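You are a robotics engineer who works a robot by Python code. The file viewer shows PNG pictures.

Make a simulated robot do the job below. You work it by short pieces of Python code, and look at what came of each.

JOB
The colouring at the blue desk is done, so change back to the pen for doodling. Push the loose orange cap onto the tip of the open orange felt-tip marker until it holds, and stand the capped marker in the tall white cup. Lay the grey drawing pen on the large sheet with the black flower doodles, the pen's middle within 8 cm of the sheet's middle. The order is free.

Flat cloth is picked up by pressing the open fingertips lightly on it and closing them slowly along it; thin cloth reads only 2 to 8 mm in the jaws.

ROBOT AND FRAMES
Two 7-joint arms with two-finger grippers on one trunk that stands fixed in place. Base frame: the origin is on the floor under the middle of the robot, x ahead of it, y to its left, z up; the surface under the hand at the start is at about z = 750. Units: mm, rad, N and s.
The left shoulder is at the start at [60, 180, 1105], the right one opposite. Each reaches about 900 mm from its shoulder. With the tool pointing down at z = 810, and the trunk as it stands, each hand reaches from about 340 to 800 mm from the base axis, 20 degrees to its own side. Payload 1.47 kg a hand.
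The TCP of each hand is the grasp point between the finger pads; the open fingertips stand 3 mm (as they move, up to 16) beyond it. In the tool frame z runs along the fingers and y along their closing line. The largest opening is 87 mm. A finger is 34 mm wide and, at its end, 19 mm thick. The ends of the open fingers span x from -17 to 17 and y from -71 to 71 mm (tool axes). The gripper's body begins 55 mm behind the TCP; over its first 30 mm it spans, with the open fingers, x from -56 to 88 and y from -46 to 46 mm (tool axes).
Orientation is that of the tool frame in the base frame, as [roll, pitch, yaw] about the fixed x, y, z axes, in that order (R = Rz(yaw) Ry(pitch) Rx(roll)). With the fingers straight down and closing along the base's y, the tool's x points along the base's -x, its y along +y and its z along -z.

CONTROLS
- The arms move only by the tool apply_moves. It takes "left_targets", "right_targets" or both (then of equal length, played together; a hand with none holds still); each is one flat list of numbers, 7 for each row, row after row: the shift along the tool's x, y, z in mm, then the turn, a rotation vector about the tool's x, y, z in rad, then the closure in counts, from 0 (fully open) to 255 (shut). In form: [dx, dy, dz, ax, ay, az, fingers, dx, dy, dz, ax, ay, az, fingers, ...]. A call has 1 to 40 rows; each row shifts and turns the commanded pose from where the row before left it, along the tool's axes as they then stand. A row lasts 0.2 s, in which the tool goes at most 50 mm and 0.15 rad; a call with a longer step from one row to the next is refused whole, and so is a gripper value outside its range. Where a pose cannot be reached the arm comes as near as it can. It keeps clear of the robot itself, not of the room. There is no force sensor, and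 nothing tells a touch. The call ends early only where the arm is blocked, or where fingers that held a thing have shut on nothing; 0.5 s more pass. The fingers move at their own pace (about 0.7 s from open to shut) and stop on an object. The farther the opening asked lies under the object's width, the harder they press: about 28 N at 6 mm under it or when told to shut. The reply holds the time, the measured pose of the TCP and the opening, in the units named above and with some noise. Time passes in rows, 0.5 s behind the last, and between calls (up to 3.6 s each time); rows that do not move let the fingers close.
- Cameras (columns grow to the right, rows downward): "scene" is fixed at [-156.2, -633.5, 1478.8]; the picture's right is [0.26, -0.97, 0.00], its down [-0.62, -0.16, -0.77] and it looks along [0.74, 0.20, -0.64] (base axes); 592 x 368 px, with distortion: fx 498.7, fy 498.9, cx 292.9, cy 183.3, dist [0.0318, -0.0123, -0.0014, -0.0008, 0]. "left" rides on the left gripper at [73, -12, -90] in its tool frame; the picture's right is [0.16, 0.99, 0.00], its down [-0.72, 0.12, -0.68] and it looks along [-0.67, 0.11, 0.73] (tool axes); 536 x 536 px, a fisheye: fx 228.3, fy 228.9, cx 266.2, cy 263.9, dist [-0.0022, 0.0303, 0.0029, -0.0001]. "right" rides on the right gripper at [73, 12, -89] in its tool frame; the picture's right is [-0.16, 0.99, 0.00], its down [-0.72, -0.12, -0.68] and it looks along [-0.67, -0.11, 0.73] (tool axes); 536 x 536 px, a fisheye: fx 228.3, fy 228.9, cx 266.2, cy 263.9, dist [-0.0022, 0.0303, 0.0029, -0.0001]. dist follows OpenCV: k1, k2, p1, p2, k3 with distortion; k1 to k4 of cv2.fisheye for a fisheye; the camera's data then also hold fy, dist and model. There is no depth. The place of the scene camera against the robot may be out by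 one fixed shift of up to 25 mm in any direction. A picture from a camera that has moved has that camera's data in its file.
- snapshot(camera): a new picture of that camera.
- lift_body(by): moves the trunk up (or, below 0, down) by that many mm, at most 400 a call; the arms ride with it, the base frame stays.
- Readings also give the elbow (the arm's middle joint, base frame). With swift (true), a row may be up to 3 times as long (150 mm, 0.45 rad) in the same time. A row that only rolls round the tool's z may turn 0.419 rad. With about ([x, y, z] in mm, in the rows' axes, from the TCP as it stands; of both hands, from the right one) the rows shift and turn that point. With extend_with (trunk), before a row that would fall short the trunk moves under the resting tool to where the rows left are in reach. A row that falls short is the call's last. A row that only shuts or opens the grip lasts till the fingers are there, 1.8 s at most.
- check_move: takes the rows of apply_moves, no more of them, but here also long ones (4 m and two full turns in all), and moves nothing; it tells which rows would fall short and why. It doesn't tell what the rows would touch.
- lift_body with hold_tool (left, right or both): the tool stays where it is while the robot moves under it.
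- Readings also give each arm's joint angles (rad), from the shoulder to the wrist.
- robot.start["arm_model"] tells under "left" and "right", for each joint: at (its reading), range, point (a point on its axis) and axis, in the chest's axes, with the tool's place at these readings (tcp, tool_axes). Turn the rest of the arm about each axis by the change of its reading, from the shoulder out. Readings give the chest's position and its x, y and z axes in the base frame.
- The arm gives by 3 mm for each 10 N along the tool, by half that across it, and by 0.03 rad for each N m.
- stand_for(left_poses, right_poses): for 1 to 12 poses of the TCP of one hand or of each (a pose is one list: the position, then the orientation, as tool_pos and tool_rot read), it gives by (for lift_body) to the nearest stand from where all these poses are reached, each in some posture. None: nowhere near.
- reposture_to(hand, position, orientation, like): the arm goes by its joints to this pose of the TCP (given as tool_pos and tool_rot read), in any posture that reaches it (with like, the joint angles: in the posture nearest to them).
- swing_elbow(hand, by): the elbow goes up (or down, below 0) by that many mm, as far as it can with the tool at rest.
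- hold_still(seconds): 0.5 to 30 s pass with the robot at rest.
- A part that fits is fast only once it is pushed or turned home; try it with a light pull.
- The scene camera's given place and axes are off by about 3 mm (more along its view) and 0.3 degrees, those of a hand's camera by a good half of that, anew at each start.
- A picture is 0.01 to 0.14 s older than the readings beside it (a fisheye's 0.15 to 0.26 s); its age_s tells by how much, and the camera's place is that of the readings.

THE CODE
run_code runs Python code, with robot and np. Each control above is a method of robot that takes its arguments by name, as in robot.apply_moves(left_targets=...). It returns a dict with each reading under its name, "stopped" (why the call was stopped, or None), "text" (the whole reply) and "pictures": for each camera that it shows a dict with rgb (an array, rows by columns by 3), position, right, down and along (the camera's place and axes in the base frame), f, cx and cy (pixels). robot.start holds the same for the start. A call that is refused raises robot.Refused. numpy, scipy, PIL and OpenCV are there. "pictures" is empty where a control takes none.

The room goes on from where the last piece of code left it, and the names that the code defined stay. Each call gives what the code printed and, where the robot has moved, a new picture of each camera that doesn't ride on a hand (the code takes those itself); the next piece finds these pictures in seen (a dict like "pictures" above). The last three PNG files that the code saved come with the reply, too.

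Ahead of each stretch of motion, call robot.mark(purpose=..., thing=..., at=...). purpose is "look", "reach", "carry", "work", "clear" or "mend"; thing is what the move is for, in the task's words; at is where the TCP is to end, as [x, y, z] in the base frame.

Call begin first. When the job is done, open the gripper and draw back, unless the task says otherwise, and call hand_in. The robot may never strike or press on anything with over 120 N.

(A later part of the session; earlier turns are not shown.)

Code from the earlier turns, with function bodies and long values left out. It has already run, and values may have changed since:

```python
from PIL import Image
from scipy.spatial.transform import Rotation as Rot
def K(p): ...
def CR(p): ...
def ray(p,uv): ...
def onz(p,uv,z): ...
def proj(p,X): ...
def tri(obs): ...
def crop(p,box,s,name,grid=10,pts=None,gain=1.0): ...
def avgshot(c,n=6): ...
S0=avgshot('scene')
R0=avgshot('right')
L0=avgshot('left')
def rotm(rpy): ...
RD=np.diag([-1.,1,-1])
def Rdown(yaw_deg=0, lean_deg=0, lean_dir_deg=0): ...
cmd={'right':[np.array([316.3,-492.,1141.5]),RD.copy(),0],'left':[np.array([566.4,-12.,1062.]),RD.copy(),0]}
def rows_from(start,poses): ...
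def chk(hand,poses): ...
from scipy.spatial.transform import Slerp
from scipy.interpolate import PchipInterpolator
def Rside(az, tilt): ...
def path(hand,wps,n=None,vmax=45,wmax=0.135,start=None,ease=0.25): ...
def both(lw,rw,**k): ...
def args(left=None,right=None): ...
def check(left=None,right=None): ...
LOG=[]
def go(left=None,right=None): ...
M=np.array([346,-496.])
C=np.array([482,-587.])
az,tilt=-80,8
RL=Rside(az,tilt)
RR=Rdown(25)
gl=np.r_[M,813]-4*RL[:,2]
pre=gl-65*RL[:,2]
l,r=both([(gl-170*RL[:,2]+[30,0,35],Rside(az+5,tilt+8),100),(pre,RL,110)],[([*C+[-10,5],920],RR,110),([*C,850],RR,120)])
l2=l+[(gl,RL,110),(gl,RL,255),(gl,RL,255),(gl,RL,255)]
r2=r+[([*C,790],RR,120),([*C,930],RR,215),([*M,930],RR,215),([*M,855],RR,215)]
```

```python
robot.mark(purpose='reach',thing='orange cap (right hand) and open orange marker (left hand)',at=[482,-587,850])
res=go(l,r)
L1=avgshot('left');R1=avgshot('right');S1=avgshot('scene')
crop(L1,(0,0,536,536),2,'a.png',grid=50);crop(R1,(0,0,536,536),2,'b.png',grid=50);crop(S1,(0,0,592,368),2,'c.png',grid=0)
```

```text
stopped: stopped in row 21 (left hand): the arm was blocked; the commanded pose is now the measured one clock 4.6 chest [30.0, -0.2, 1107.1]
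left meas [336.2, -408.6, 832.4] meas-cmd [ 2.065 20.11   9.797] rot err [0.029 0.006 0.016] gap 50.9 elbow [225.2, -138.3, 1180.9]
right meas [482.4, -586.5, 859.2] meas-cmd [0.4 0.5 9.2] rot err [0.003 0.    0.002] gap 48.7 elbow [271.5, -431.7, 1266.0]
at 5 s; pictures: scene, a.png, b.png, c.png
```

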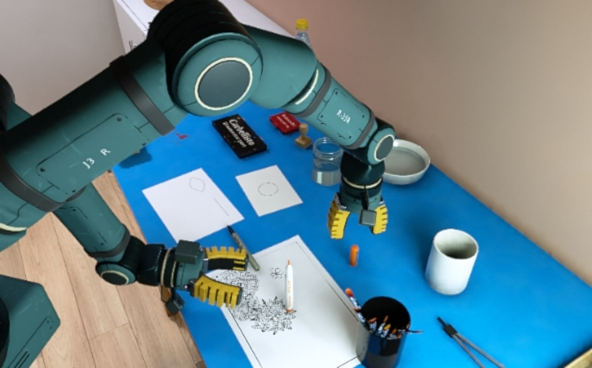

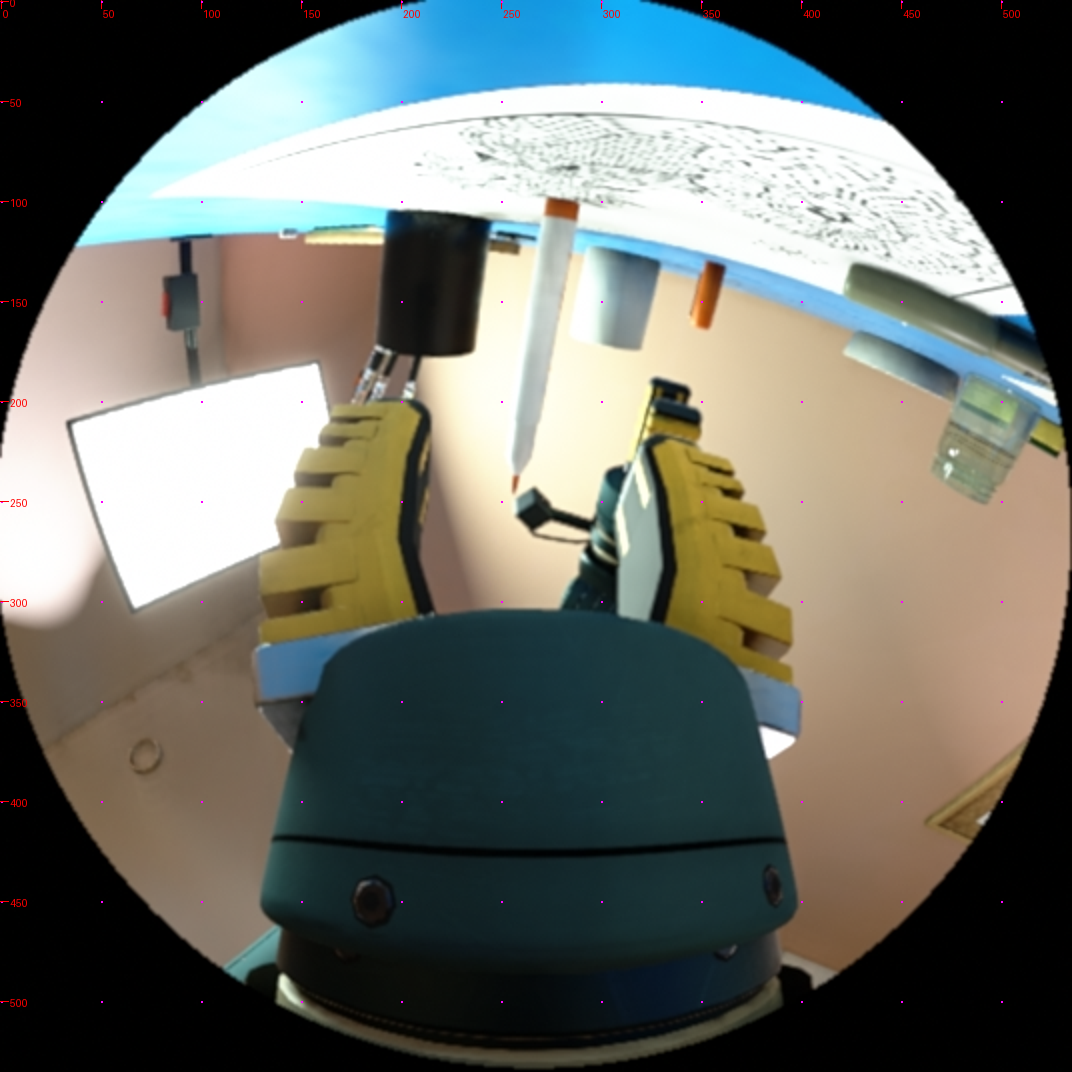

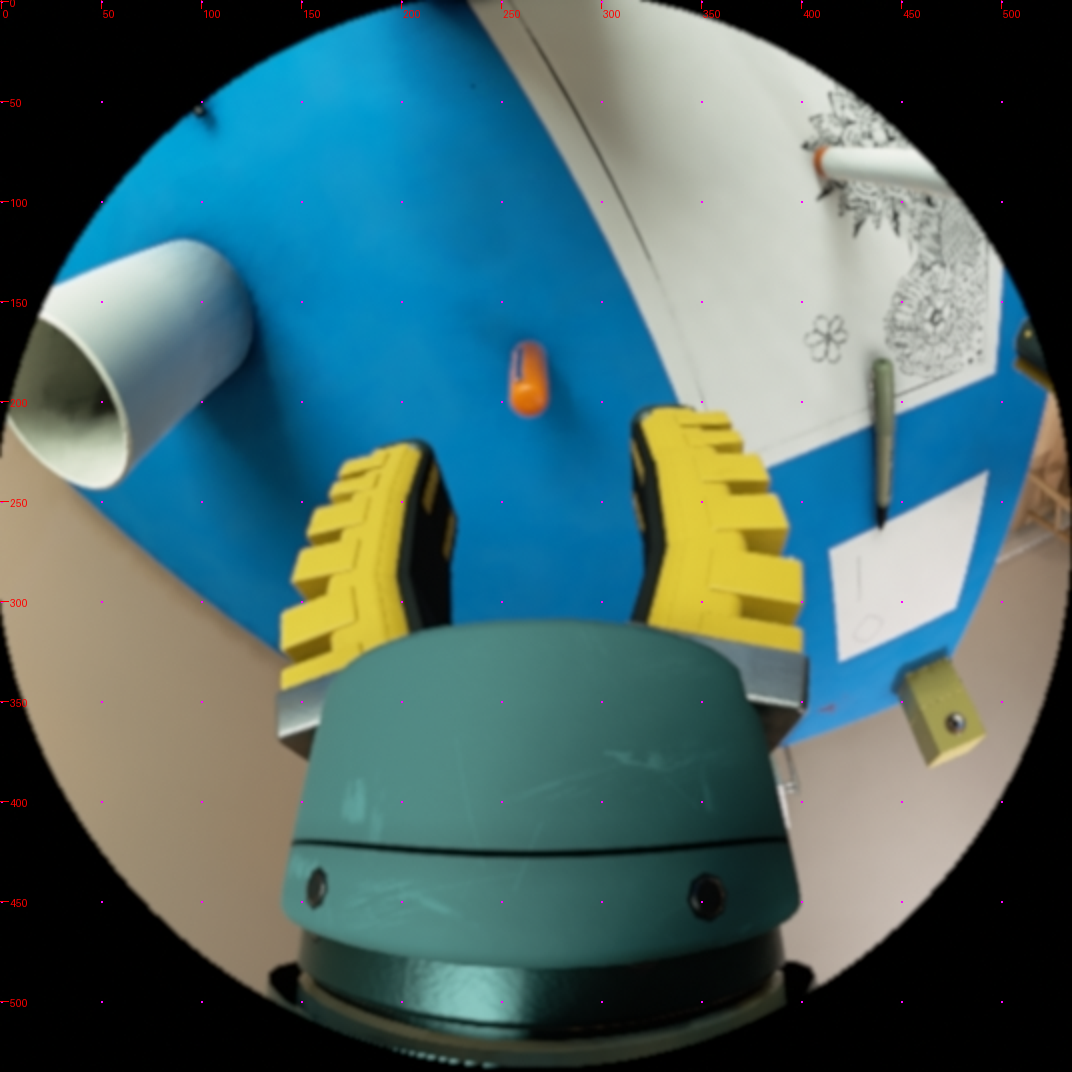

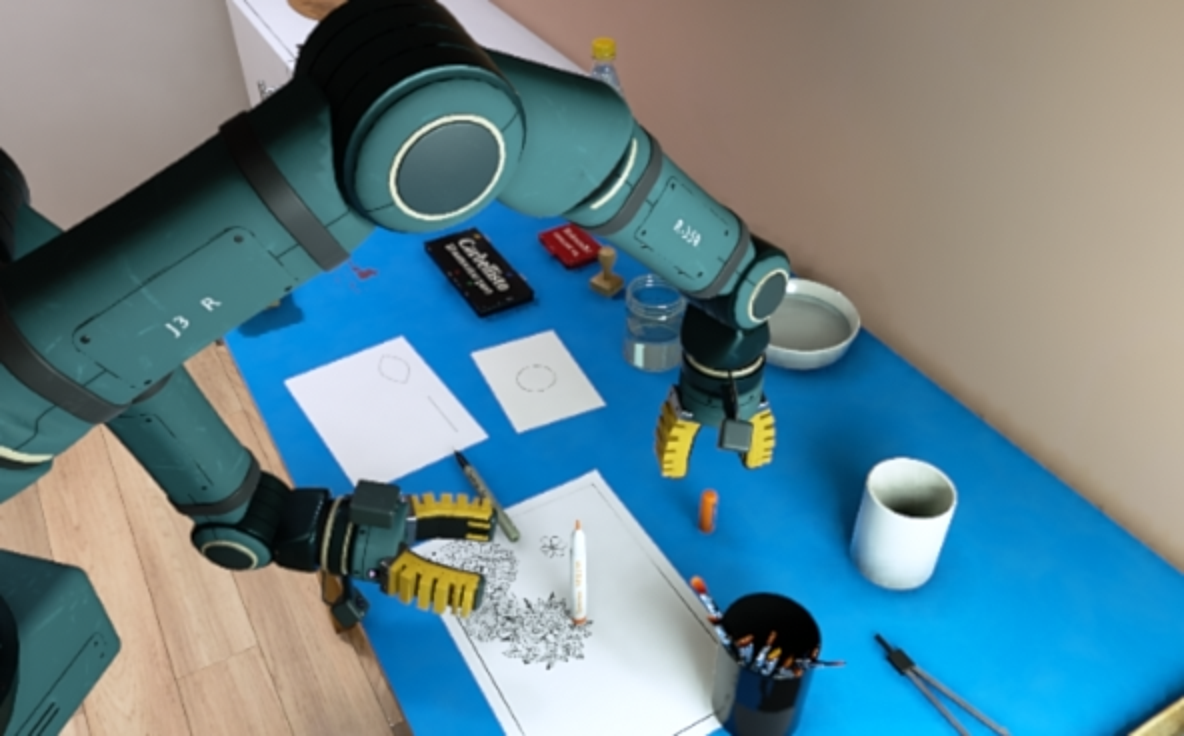

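```python
print(res['text'])
print('left cam',L1['position'])
for h in ('left','right'):
    cmd[h][0]=np.array(res[h+'_tool_pos'],float); cmd[h][1]=rotm(res[h+'_tool_rot'])
crop(S1,(80,210,310,340),5,'a.png')
d=np.abs(S1['rgb'].astype(int)-S0['rgb'].astype(int)).max(2)
Image.fromarray(np.clip(d*3,0,255).astype(np.uint8)).resize((1184,736)).save('b.png')
crop(R1,(230,150,300,220),12,'c.png')
```

```text
clock: 4.6
left_tool_pos: [336.2, -408.6, 832.4]
left_tool_rot: [-3.136, 1.402, 1.767]
left_finger_gap: 50.9
left_joint angles: [-1.127, 1.571, -0.241, 1.669, -0.335, -1.222, 0.152]
left_elbow: [225.2, -138.3, 1180.9]
right_tool_pos: [482.4, -586.5, 859.2]
right_tool_rot: [3.139, 0.001, -2.703]
right_finger_gap: 48.7
right_joint angles: [0.703, 0.761, -0.089, 1.379, -0.271, 0.778, -1.026]
right_elbow: [271.5, -431.7, 1266.0]
left joints allow a turn about the tool's z of: [0.349, -4.538]
right joints allow a turn about the tool's z of: [3.316, -2.269]
trunk travel left (down, up): [-105.0, 125.0]
chest position: [30.0, -0.2, 1107.1]
chest axes: [[1.0, 0.0, -0.0002], [0.0, 1.0, 0.0001], [0.0002, -0.0001, 1.0]]
stopped in row 21 (left hand): the arm was blocked; the commanded pose is now the measured one
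left cam [ 305.1 -310.9  775.4]
at 5 s; pictures: a.png, b.png, c.png
```

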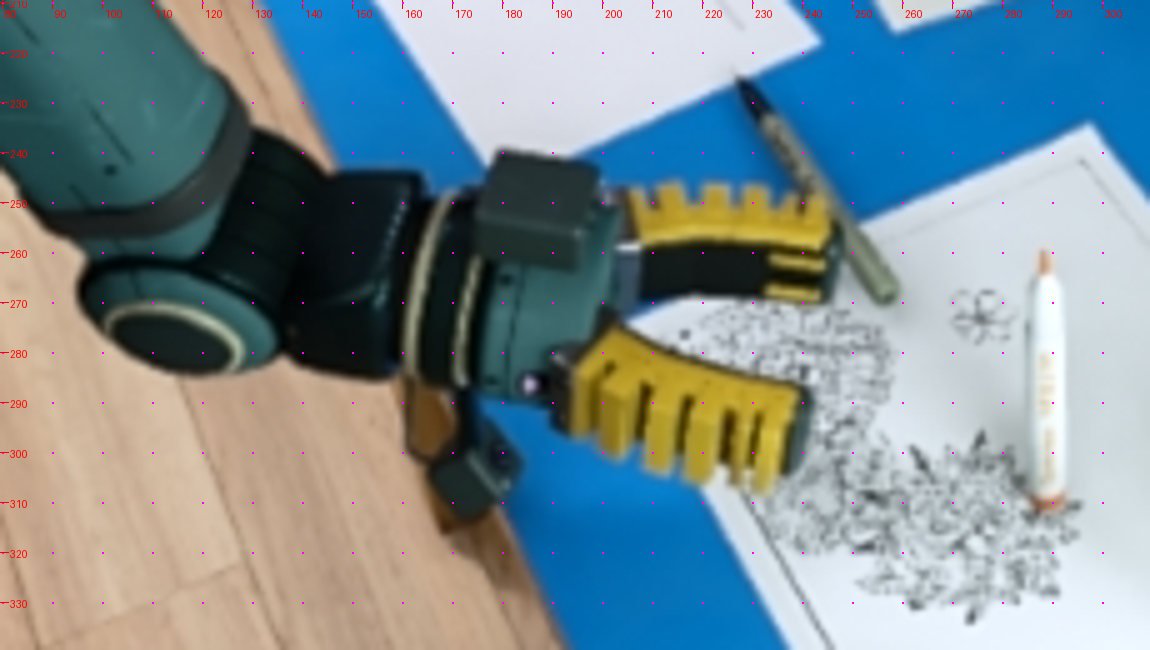

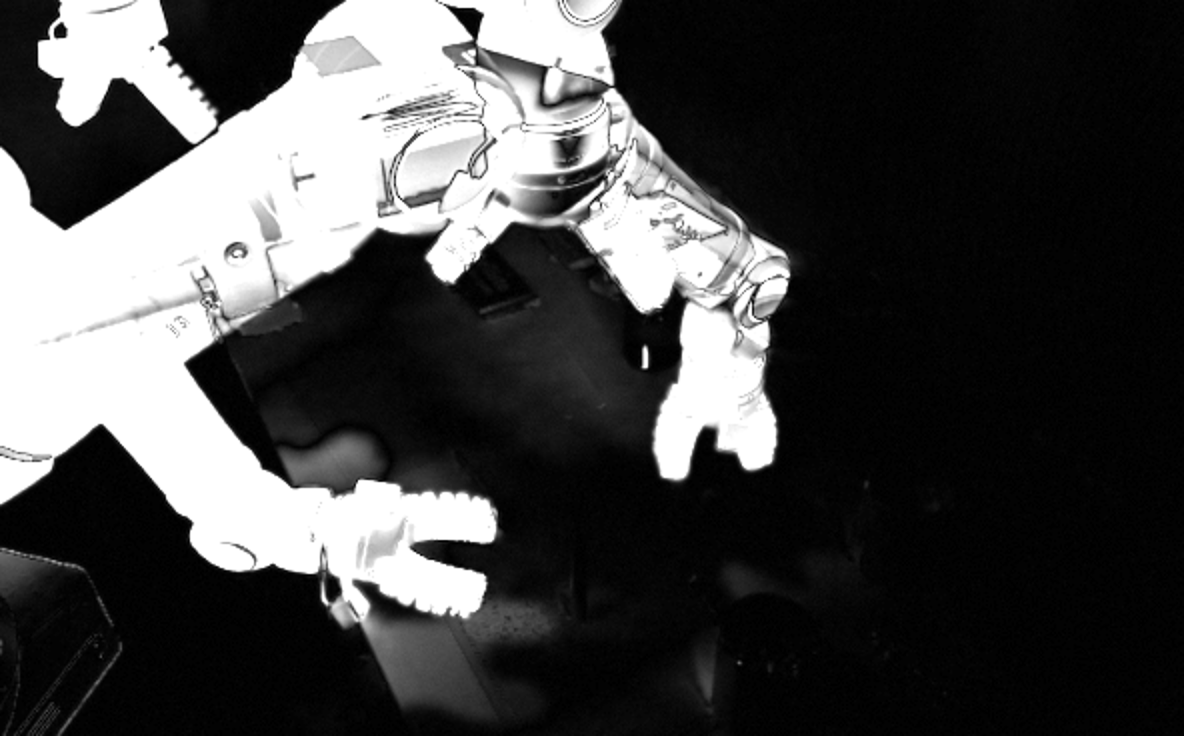

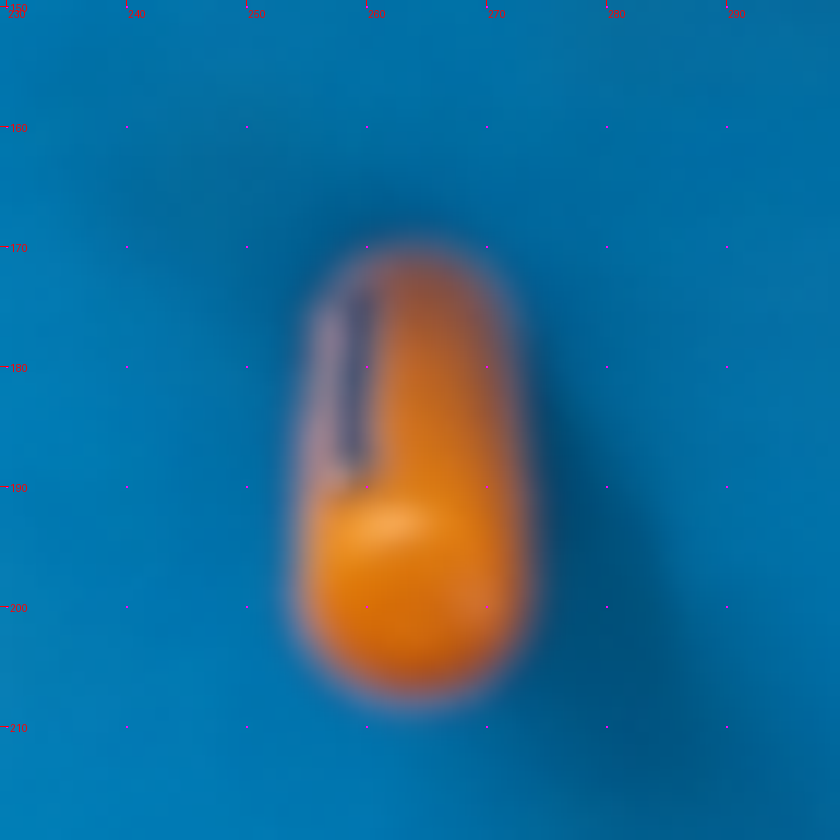

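```python
crop(L1,(235,90,305,255),7,'a.png')
crop(L1,(275,110,375,180),11,'b.png')
crop(R1,(385,50,480,200),7,'c.png')
```

```text
at 5 s; pictures: a.png, b.png, c.png
```

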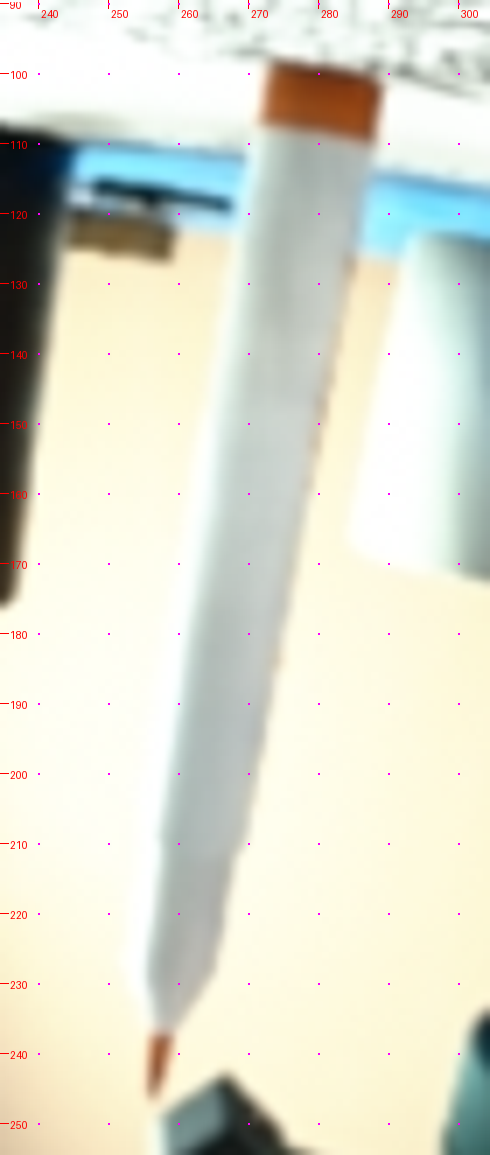

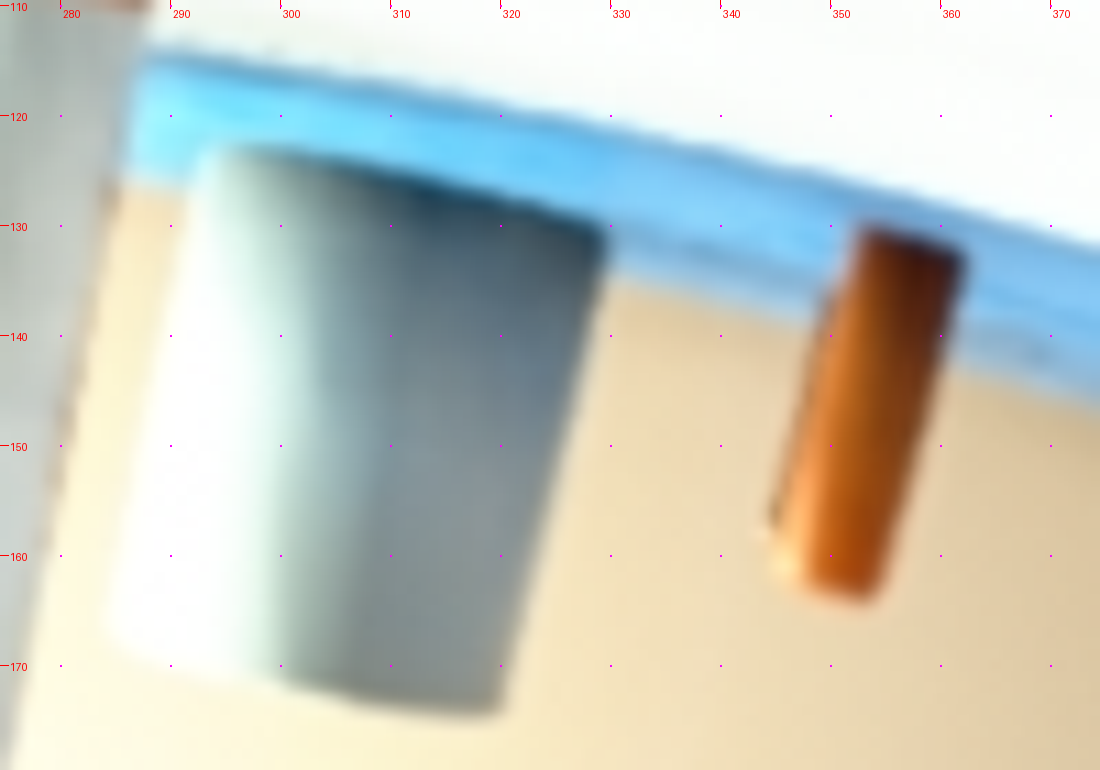

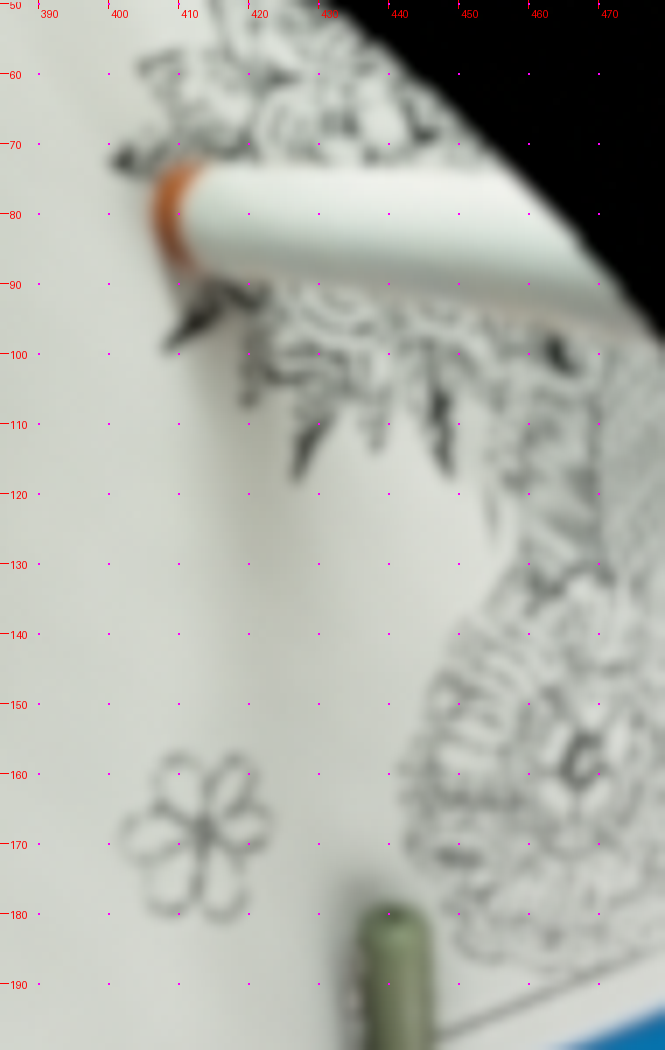

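```python
print('cap base',tri([(L1,(357.3,130.8)),(R1,(264,176.2))]))
print('cap top',tri([(L1,(349.3,163.0)),(R1,(264.2,199.5))]))
print('marker base',tri([(L1,(281.3,100.3)),(R1,(413.3,80.3))]))
print('marker tip',tri([(L1,(256.2,246.5)),(R0,(268.2,160.7))]),tri([(L1,(256.2,246.5)),(S0,(288.2,259.3))]))
print('flower',onz(R1,(413.3,168.7),751),'rose',tri([(R1,(467.5,158)),(L1,(410,106))]))
def onaxis(p,uv,xy):
    o,d=ray(p,uv); n=np.r_[np.array(xy)-o[:2],0]; n/=np.linalg.norm(n); t=(np.r_[xy,0]-o)@n/(d@n); X=o+t*d
    return round(float((X-np.r_[xy,0])@np.array([-n[1],n[0],0])),2),round(float(X[2]),2)
Mx=tri([(L1,(281.3,100.3)),(R1,(413.3,80.3))])[0][:2]; Cx=tri([(L1,(349.3,163.0)),(R1,(264.2,199.5))])[0][:2]
for n,uv in [('baseL',(273,99)),('baseR',(289.3,101.5)),('ringL',(271.7,107)),('ringR',(288,109.7)),('midR',(278.3,160)),('shoulderR',(269.5,211)),('neckR0',(268,213)),('neckR1',(265,228)),('coneR',(259.7,237)),('nibL',(255.8,237)),('nibR',(259.2,237.3)),('tip',(256.2,246.5))]: print(n,onaxis(L1,uv,Mx))
for n,uv in [('bL',(352.3,129.5)),('bR',(362.5,132.3)),('tL',(344.8,162)),('tR',(354.3,164))]: print('cap',n,onaxis(L1,uv,Cx))
print([onaxis(R1,uv,Cx) for uv in [(254,198),(274.4,198)]])
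for n,uv in [('bL',(293,123)),('bR',(330,131)),('tL',(284,168)),('tR',(320.3,174))]: print('cup',n,onaxis(L1,uv,[489,-756]))
crop(R1,(0,100,140,250),7,'a.png'); crop(R1,(400,165,500,280),9,'b.png')
```

```text
cap base (array([ 486.033, -586.732,  746.95 ]), [0.83, 0.83])
cap top (array([ 486.553, -586.383,  793.624]), [0.18, 0.18])
marker base (array([ 351.109, -492.31 ,  748.979]), [1.6, 1.6])
marker tip (array([ 351.581, -495.025,  879.041]), [1.24, 1.24]) (array([ 352.649, -491.265,  878.525]), [1.13, 1.13])
flower [ 423.168 -449.522  751.   ] rose (array([ 379.533, -388.264,  749.174]), [0.43, 0.43])
baseL (-4.75, 748.8)
baseR (7.69, 748.58)
ringL (-4.7, 755.3)
ringR (7.84, 755.25)
midR (7.37, 796.69)
shoulderR (7.54, 841.42)
neckR0 (6.56, 843.46)
neckR1 (6.18, 857.99)
coneR (2.79, 867.65)
nibL (-0.73, 868.24)
nibR (2.38, 868.03)
tip (0.96, 877.95)
cap bL (-6.74, 747.33)
cap bR (7.36, 747.28)
cap tL (-6.18, 794.12)
cap tR (7.16, 793.04)
[(-7.93, 790.68), (7.81, 790.46)]
cup bL (-34.58, 748.68)
cup bR (40.12, 748.68)
cup tL (-35.69, 844.93)
cup tR (40.29, 840.71)
at 5 s; pictures: a.png, b.png
```

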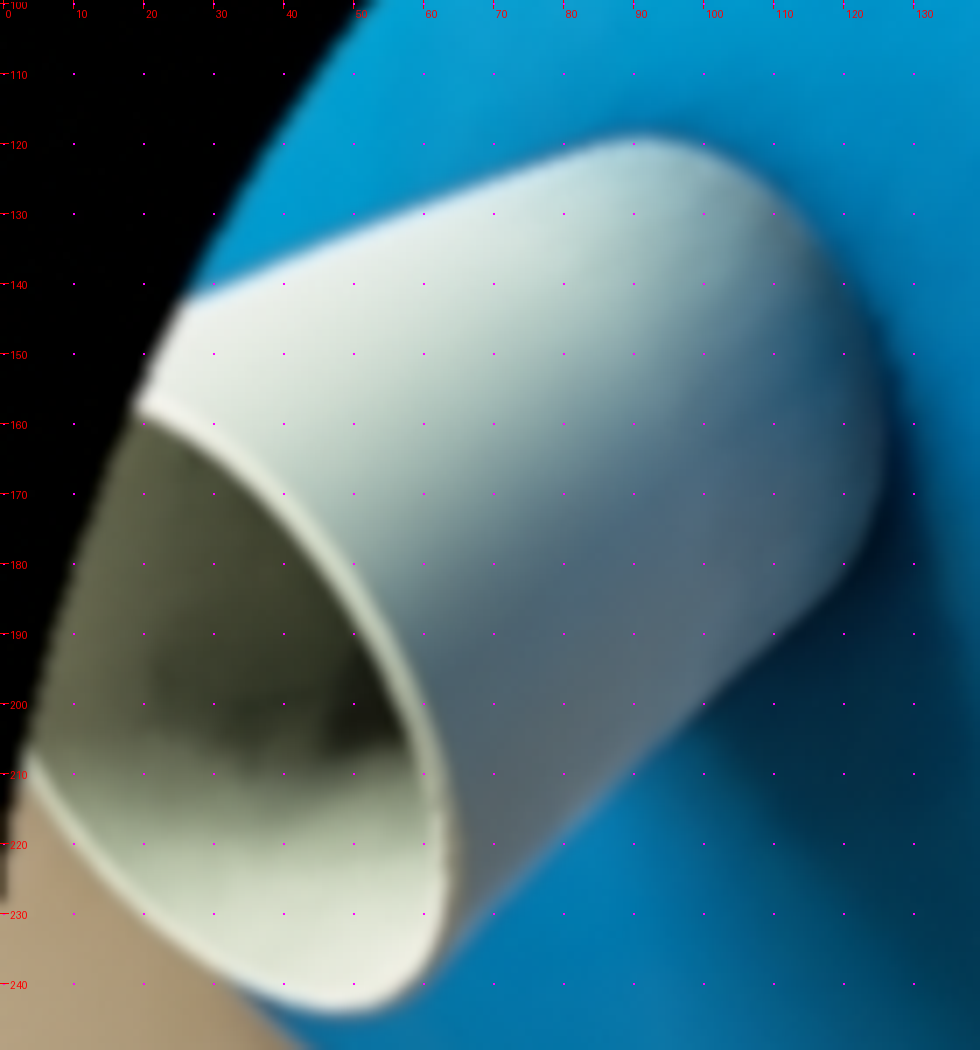

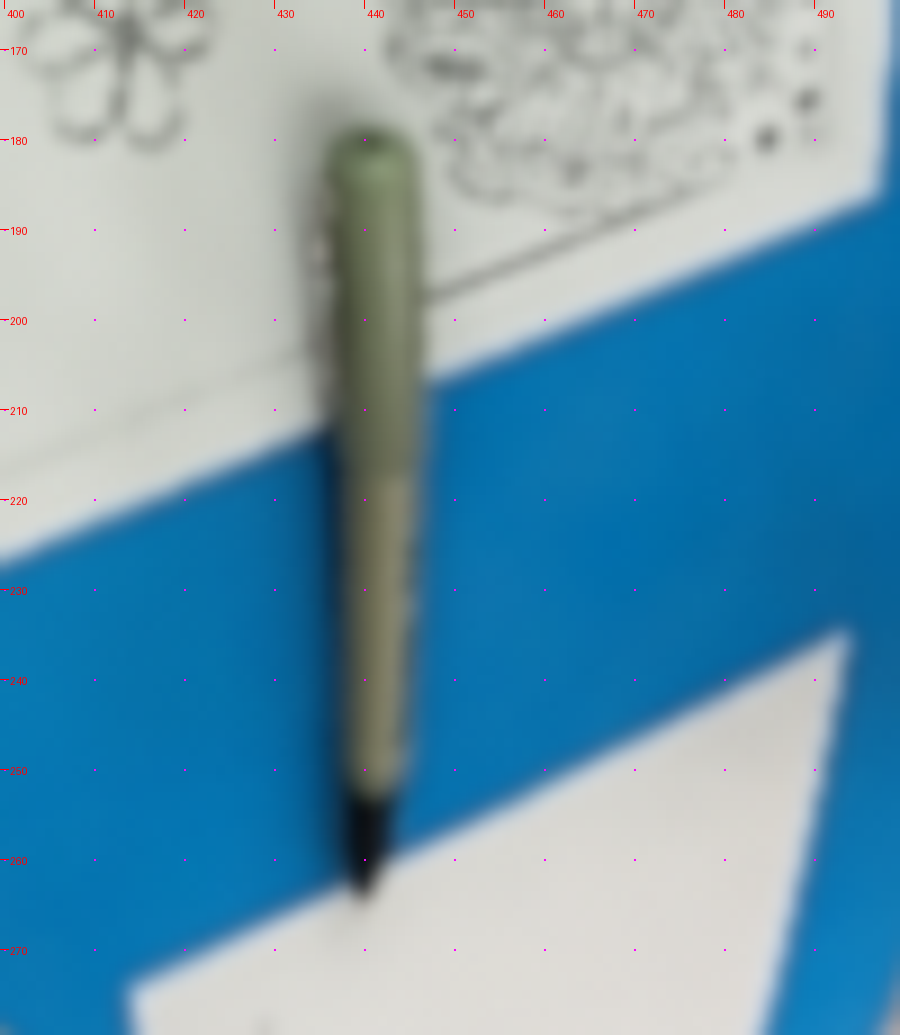

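```python
pL,RLc=cmd['left'][0],cmd['left'][1]
box=np.array([[-56,y,z] for y in(-17,17) for z in(-72,-106)])
crop(S1,(140,225,260,330),8,'a.png',pts=proj(S1,pL+np.vstack([box,[[73,-12,-90],[0,0,0],[-17,25,16],[-17,-25,16]]])@RLc.T))
def Rside(az,tilt): return Rdown(az,90-tilt,az)@np.diag([-1.,-1,1])
RL=Rside(-80,8); print('tool x (camera side)',RL[:,0])
M=np.array([351.3,-493.]); C=np.array([485.6,-586.7]); RR=Rdown(40)
gl=np.r_[M,812]-2*RL[:,2]
print('lowest points',(gl+np.array([[-56,0,-55],[-56,0,-110],[-50,0,-192],[-17,0,16]])@RL.T)[:,2])
Rpre=RL@np.diag([-1.,-1,1])
p1=pL+[1,0,14]
l=path('left',[(p1,Rpre,110)],n=2)
w=np.array([.5,.9,1,1,1,1,1,.9,.5]); ang=np.cumsum(w)/w.sum()*np.pi; print(np.diff(ang).max())
l+=[(p1,Rpre@Rot.from_euler('z',-a).as_matrix(),110) for a in ang]
r=path('right',[([*C,825],Rdown(36),140),([*C,785],RR,150)],n=len(l))
check(l,r)
check(l+[(gl,RL,110)]*4,r+[([*C,930],RR,255),([*M,930],RR,255),([*M,870],RR,255),([*M,860],RR,255)])
```

```text
tool x (camera side) [ 0.024 -0.137  0.99 ]
lowest points [764.478 772.132 789.486 793.217]
0.40276828892176875
every row is in reach
every row is in reach
at 5 s; pictures: scene, a.png
```

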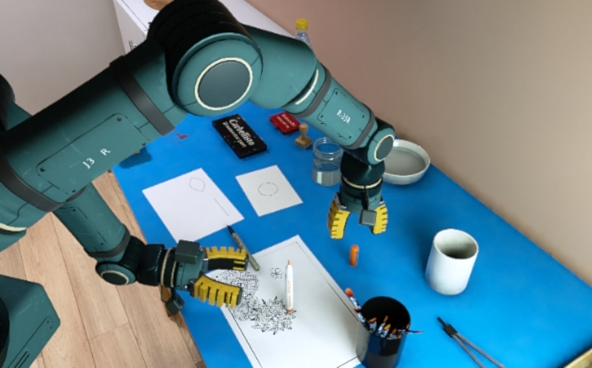

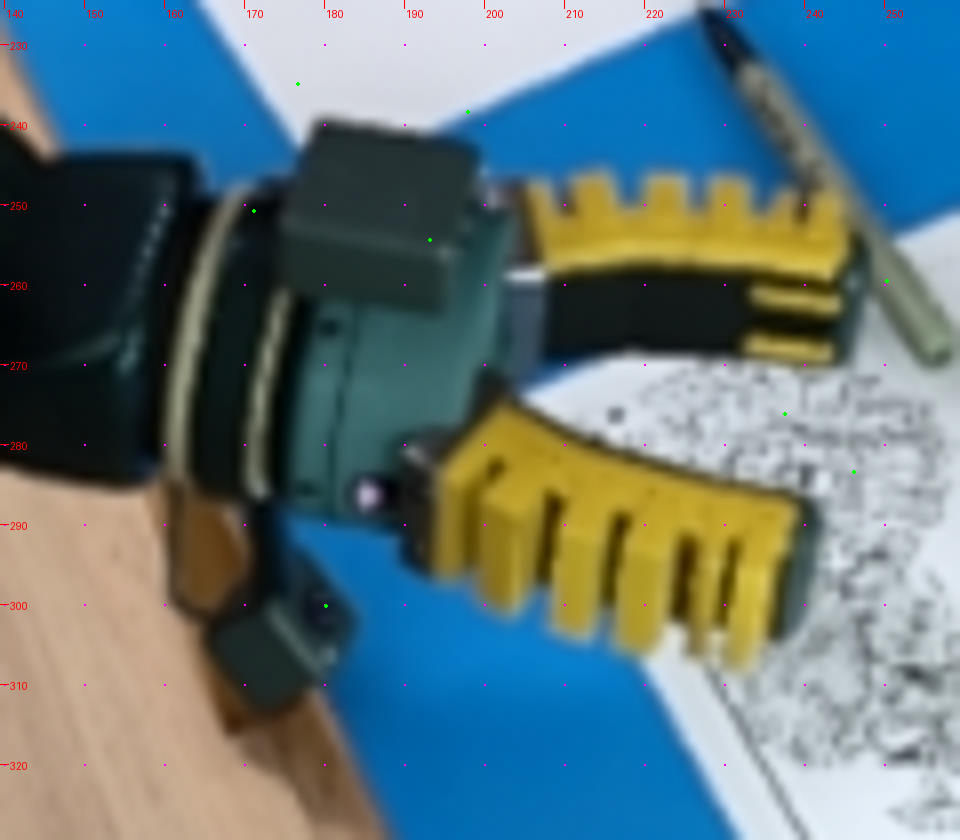

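```python
robot.mark(purpose='mend',thing='left hand rolled camera-up, clear of the desk, for the orange marker',at=[float(x) for x in p1])
res=go(left=l)
print(res['text'])
L2=avgshot('left');R2=avgshot('right')
crop(L2,(0,0,536,536),2,'a.png',grid=50,pts=proj(L2,[[*M,z] for z in (750,843,879.5)]))
u=proj(L2,[[*M,z] for z in (750,843,879.5)]);print(u)
crop(L2,(int(u[:,0].min())-35,int(u[:,1].min())-15,int(u[:,0].max())+35,int(u[:,1].max())+15),6,'b.png',pts=u)
print('cap',onz(R2,(264,176.2),750),onz(R2,(264.2,199.5),795))
```

```text
stopped: None clock 7.4 chest [30.1, 0.6, 1106.8]
left meas [336.6, -408.4, 845.9] meas-cmd [-0.6  0.2 -0.5] rot err [-0.006  0.005  0.006] gap 50.9 elbow [398.5, 53.3, 1045.9]
right meas [483.0, -586.5, 860.0] meas-cmd [0.6 0.  0.8] rot err [0. 0. 0.] gap 48.7 elbow [271.5, -431.7, 1266.0]
clock: 7.4
left_tool_pos: [336.6, -408.4, 845.9]
left_tool_rot: [3.094, -1.436, -1.343]
left_finger_gap: 50.9
left_joint angles: [-0.215, 1.766, 0.682, 1.681, -0.641, -0.714, 2.241]
left_elbow: [398.5, 53.3, 1045.9]
right_tool_pos: [483.0, -586.5, 860.0]
right_tool_rot: [3.139, 0.001, -2.703]
right_finger_gap: 48.7
right_joint angles: [0.703, 0.761, -0.089, 1.379, -0.271, 0.78, -1.026]
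right_elbow: [271.5, -431.7, 1266.0]
left joints allow a turn about the tool's z of: [3.491, -1.396]
trunk travel left (down, up): [-105.0, 125.0]
chest position: [30.1, 0.6, 1106.8]
chest axes: [[1.0, 0.0, 0.0001], [0.0, 1.0, 0.0001], [-0.0001, -0.0001, 1.0]]
[[253.76  252.168]
 [268.532 175.459]
 [277.138 133.24 ]]
cap [ 485.611 -587.217  750.   ] [ 487.185 -586.335  795.   ]
at 7 s; pictures: scene, a.png, b.png
```

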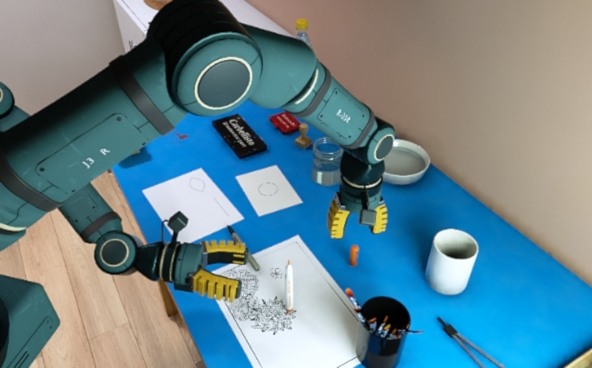

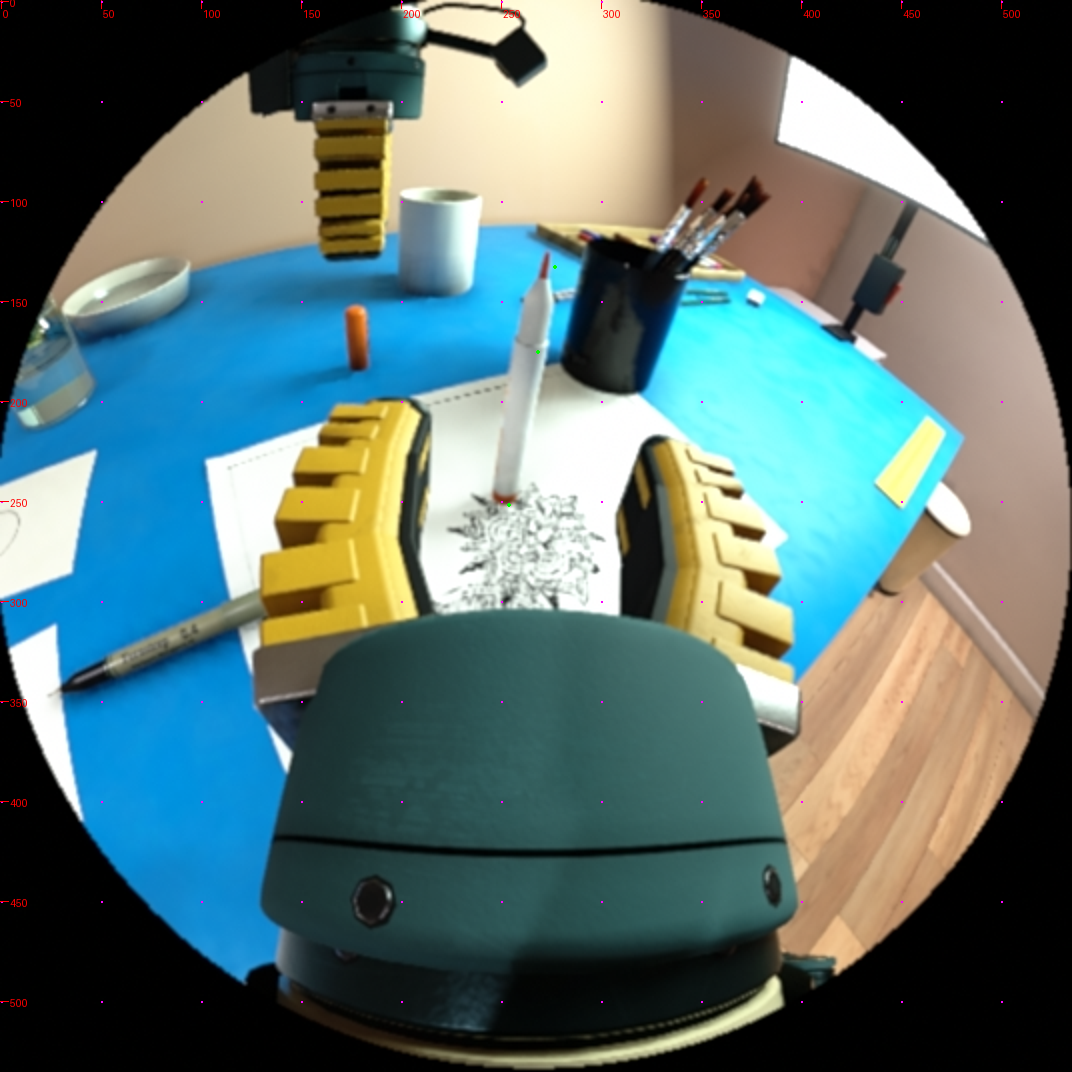

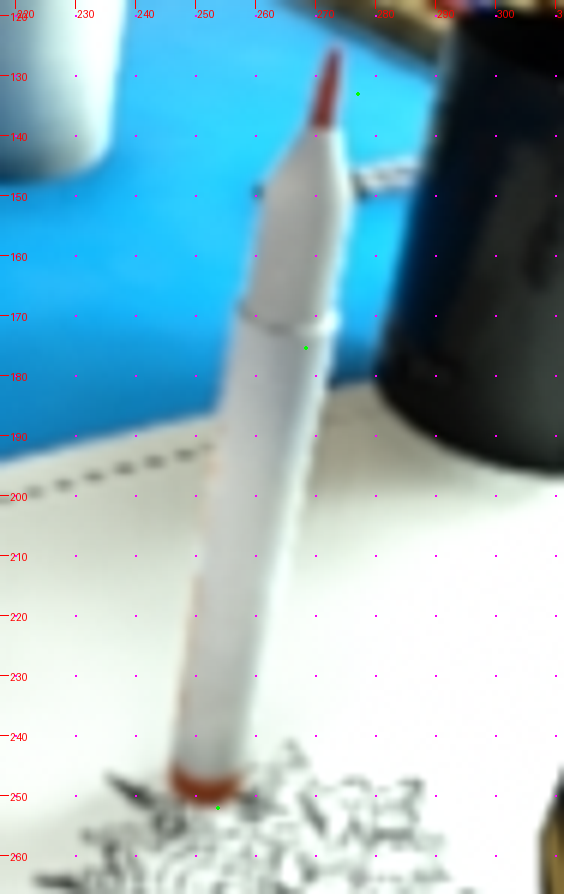

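```python
print(tri([(L1,(256.2,246.5)),(L2,(273.3,125))]),tri([(L1,(281.3,100.3)),(L2,(251.4,247.8))]))
M=np.array([353,-494.5]); C=np.array([486,-586.8])
gl=np.r_[M,813]-1*RL[:,2]
l,r=both([(gl-35*RL[:,2]+[0,0,4],RL,130),(gl,RL,150)],[([*C,825],Rdown(37),140),([*C,786],RR,155)],vmax=18,wmax=0.08)
check(l,r)
robot.mark(purpose='reach',thing='orange cap (right hand) and open orange marker (left hand)',at=[486,-587,786])
res=go(l,r)
L3=avgshot('left');R3=avgshot('right')
def toolpts(h,res,pts): return np.array(res[h+'_tool_pos'])+np.array(pts,float)@rotm(res[h+'_tool_rot']).T
for h,p,nm in (('left',L3,'a.png'),('right',R3,'b.png')):
    g=res[h+'_finger_gap']/2
    T=[[x,y,z] for x in(-17,17) for y in(-g,g) for z in(-10,0,12)]+([[x,0,0] for x in range(-60,71,10)] if h=='left' else [[0,0,z] for z in (-11,0,36)])
    crop(p,(170,20,370,320) if h=='left' else (180,170,350,320),4 if h=='left' else 6,nm,pts=proj(p,toolpts(h,res,T)),grid=20)
```

```text
(array([ 355.278, -501.08 ,  882.991]), [0.89, 0.89]) (array([ 355.273, -500.878,  747.39 ]), [0.27, 0.27])
every row is in reach
stopped: None clock 9.2 chest [30.1, -0.4, 1105.1]
left meas [352.0, -492.2, 815.2] meas-cmd [-0.828  1.325  2.061] rot err [-0.009 -0.004  0.002] gap 37.9 elbow [355.8, -15.0, 1006.8]
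right meas [486.0, -585.8, 787.6] meas-cmd [0.  1.  1.6] rot err [0.001 0.004 0.   ] gap 35.9 elbow [285.0, -447.3, 1212.7]
at 9 s; pictures: scene, a.png, b.png
```

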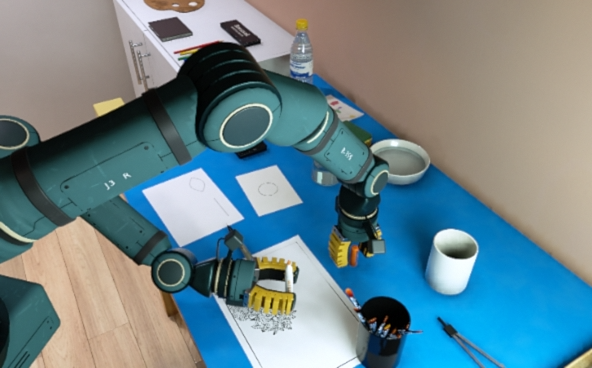

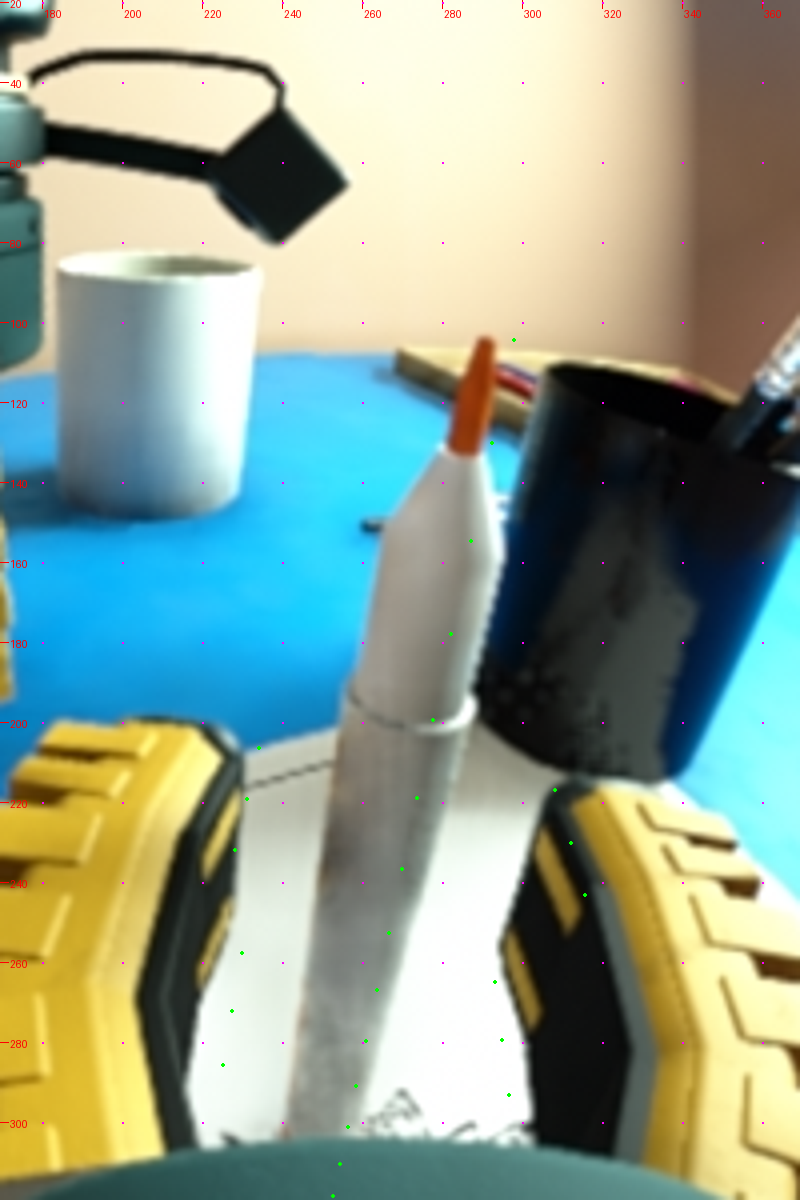

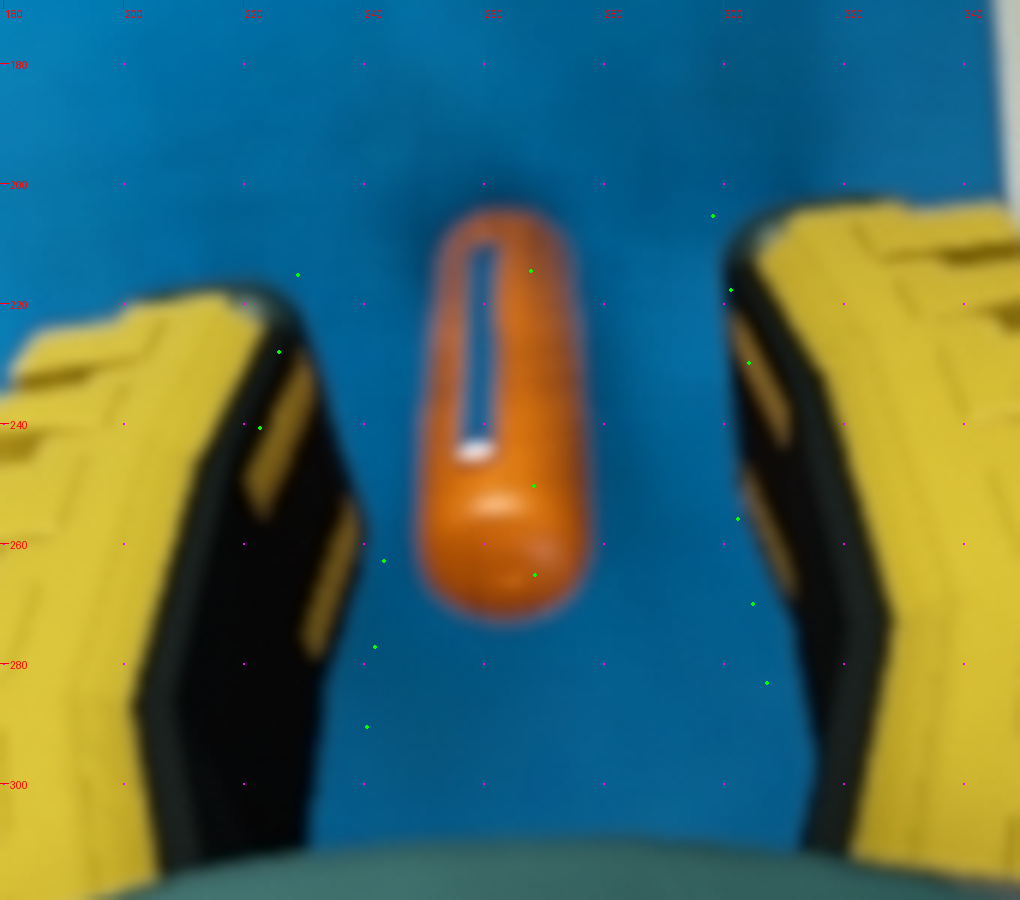

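```python
EXT={'left':(np.array([73,-12,-90.]),np.array([[0.1578,0.9875,0],[-0.7238,0.1156,-0.6802],[-0.6717,0.1073,0.733]]).T),
     'right':(np.array([73,12,-89.]),np.array([[-0.1578,0.9875,0],[-0.7238,-0.1156,-0.6802],[-0.6717,-0.1073,0.733]]).T)}
def intool(p,h):
    q=dict(p); q['position']=EXT[h][0]; q['right'],q['down'],q['along']=EXT[h][1].T; return q
def toolpose(p,h):
    R=CR(p)@EXT[h][1].T; R=Rot.from_matrix(R).as_matrix(); return p['position']-R@EXT[h][0],R
def showpose(p,h):
    t,R=toolpose(p,h); print(h,'tool from cam',t,'-cmd',t-cmd[h][0],'rot',Rot.from_matrix(R@cmd[h][1].T).as_rotvec())
showpose(L3,'left');showpose(R3,'right')
def onpl(p,uv,ax,val):
    o,d=ray(p,uv); return o+d*(val-o[ax])/d[ax]
Lt=intool(L3,'left');Rt=intool(R3,'right')
print('L finger kinks',onpl(Lt,(203.3,269),0,17),onpl(Lt,(333.5,282.5),0,17))
print('R finger kinks',onpl(Rt,(201.6,287),0,17),onpl(Rt,(328.2,272),0,17))
print('L finger far corner',onpl(Lt,(228,246),0,-15),onpl(Lt,(294.3,256),0,-15))
print('R finger far corner',onpl(Rt,(240.3,257),0,-15),onpl(Rt,(303,248),0,-15))
print('marker tip tool',onpl(Lt,(291,103.5),2,-6),'shoulder',onpl(Lt,(272,194.5),2,-1),'low',onpl(Lt,(250,300),2,10))
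print('marker tri',tri([(L3,(291,103.5)),(L2,(273.3,125)),(L1,(256.2,246.5))]),tri([(L3,(291,103.5)),(R0,(268.2,160.7))]))
for Mxy in ([354,-494],[355,-499]): print([onaxis(L3,uv,Mxy) for uv in [(291,103.5),(255.8,191.5),(288.5,196.5),(265.8,151),(295.3,157),(241.5,299),(259,301)]])
zt=toolpose(R3,'right')[0][2]
print('cap in tool: base',onpl(Rt,(263.7,213),2,zt-750),'top',onpl(Rt,(263.4,261.5),2,zt-794.5))
print('cap base frame',onz(R3,(263.7,213),750),onz(R3,(263.4,261.5),794.5))
crop(R3,(0,0,536,536),2,'a.png',grid=50); S3=avgshot('scene'); crop(S3,(220,220,400,330),6,'b.png')
```

```text
left tool from cam [ 352.235 -494.395  814.699] -cmd [-0.593 -0.87   1.56 ] rot [-0.009 -0.004 -0.001]
right tool from cam [ 486.61  -587.227  788.516] -cmd [ 0.61  -0.427  2.516] rot [ 0.001  0.005 -0.001]
L finger kinks [ 17.    -24.934 -35.178] [ 17.     22.162 -34.692]
R finger kinks [ 17.    -20.551 -36.096] [ 17.     24.348 -35.538]
L finger far corner [-15.    -21.469  17.991] [-15.     19.647  16.181]
R finger far corner [-15.    -18.134  15.966] [-15.     20.391  17.256]
marker tip tool [70.209 -3.062 -6.   ] shoulder [31.494 -2.871 -1.   ] low [-54.805  -3.205  10.   ]
marker tri (array([ 355.607, -501.848,  883.523]), [0.85, 1.09, 1.01]) (array([ 352.286, -495.248,  884.414]), [3.39, 3.39])
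[(1.44, 885.61), (8.11, 847.81), (-5.43, 848.78), (6.81, 866.35), (-4.17, 866.48), (7.7, 762.45), (-4.35, 764.76)]
[(0.78, 884.78), (7.86, 844.65), (-6.53, 845.6), (6.48, 864.34), (-5.19, 864.43), (7.42, 754.0), (-5.38, 756.26)]
cap in tool: base [ 0.202 -1.251 38.516] top [-1.272 -1.258 -5.984]
cap base frame [ 487.061 -588.269  750.   ] [ 488.421 -587.38   794.5  ]
at 9 s; pictures: a.png, b.png
```

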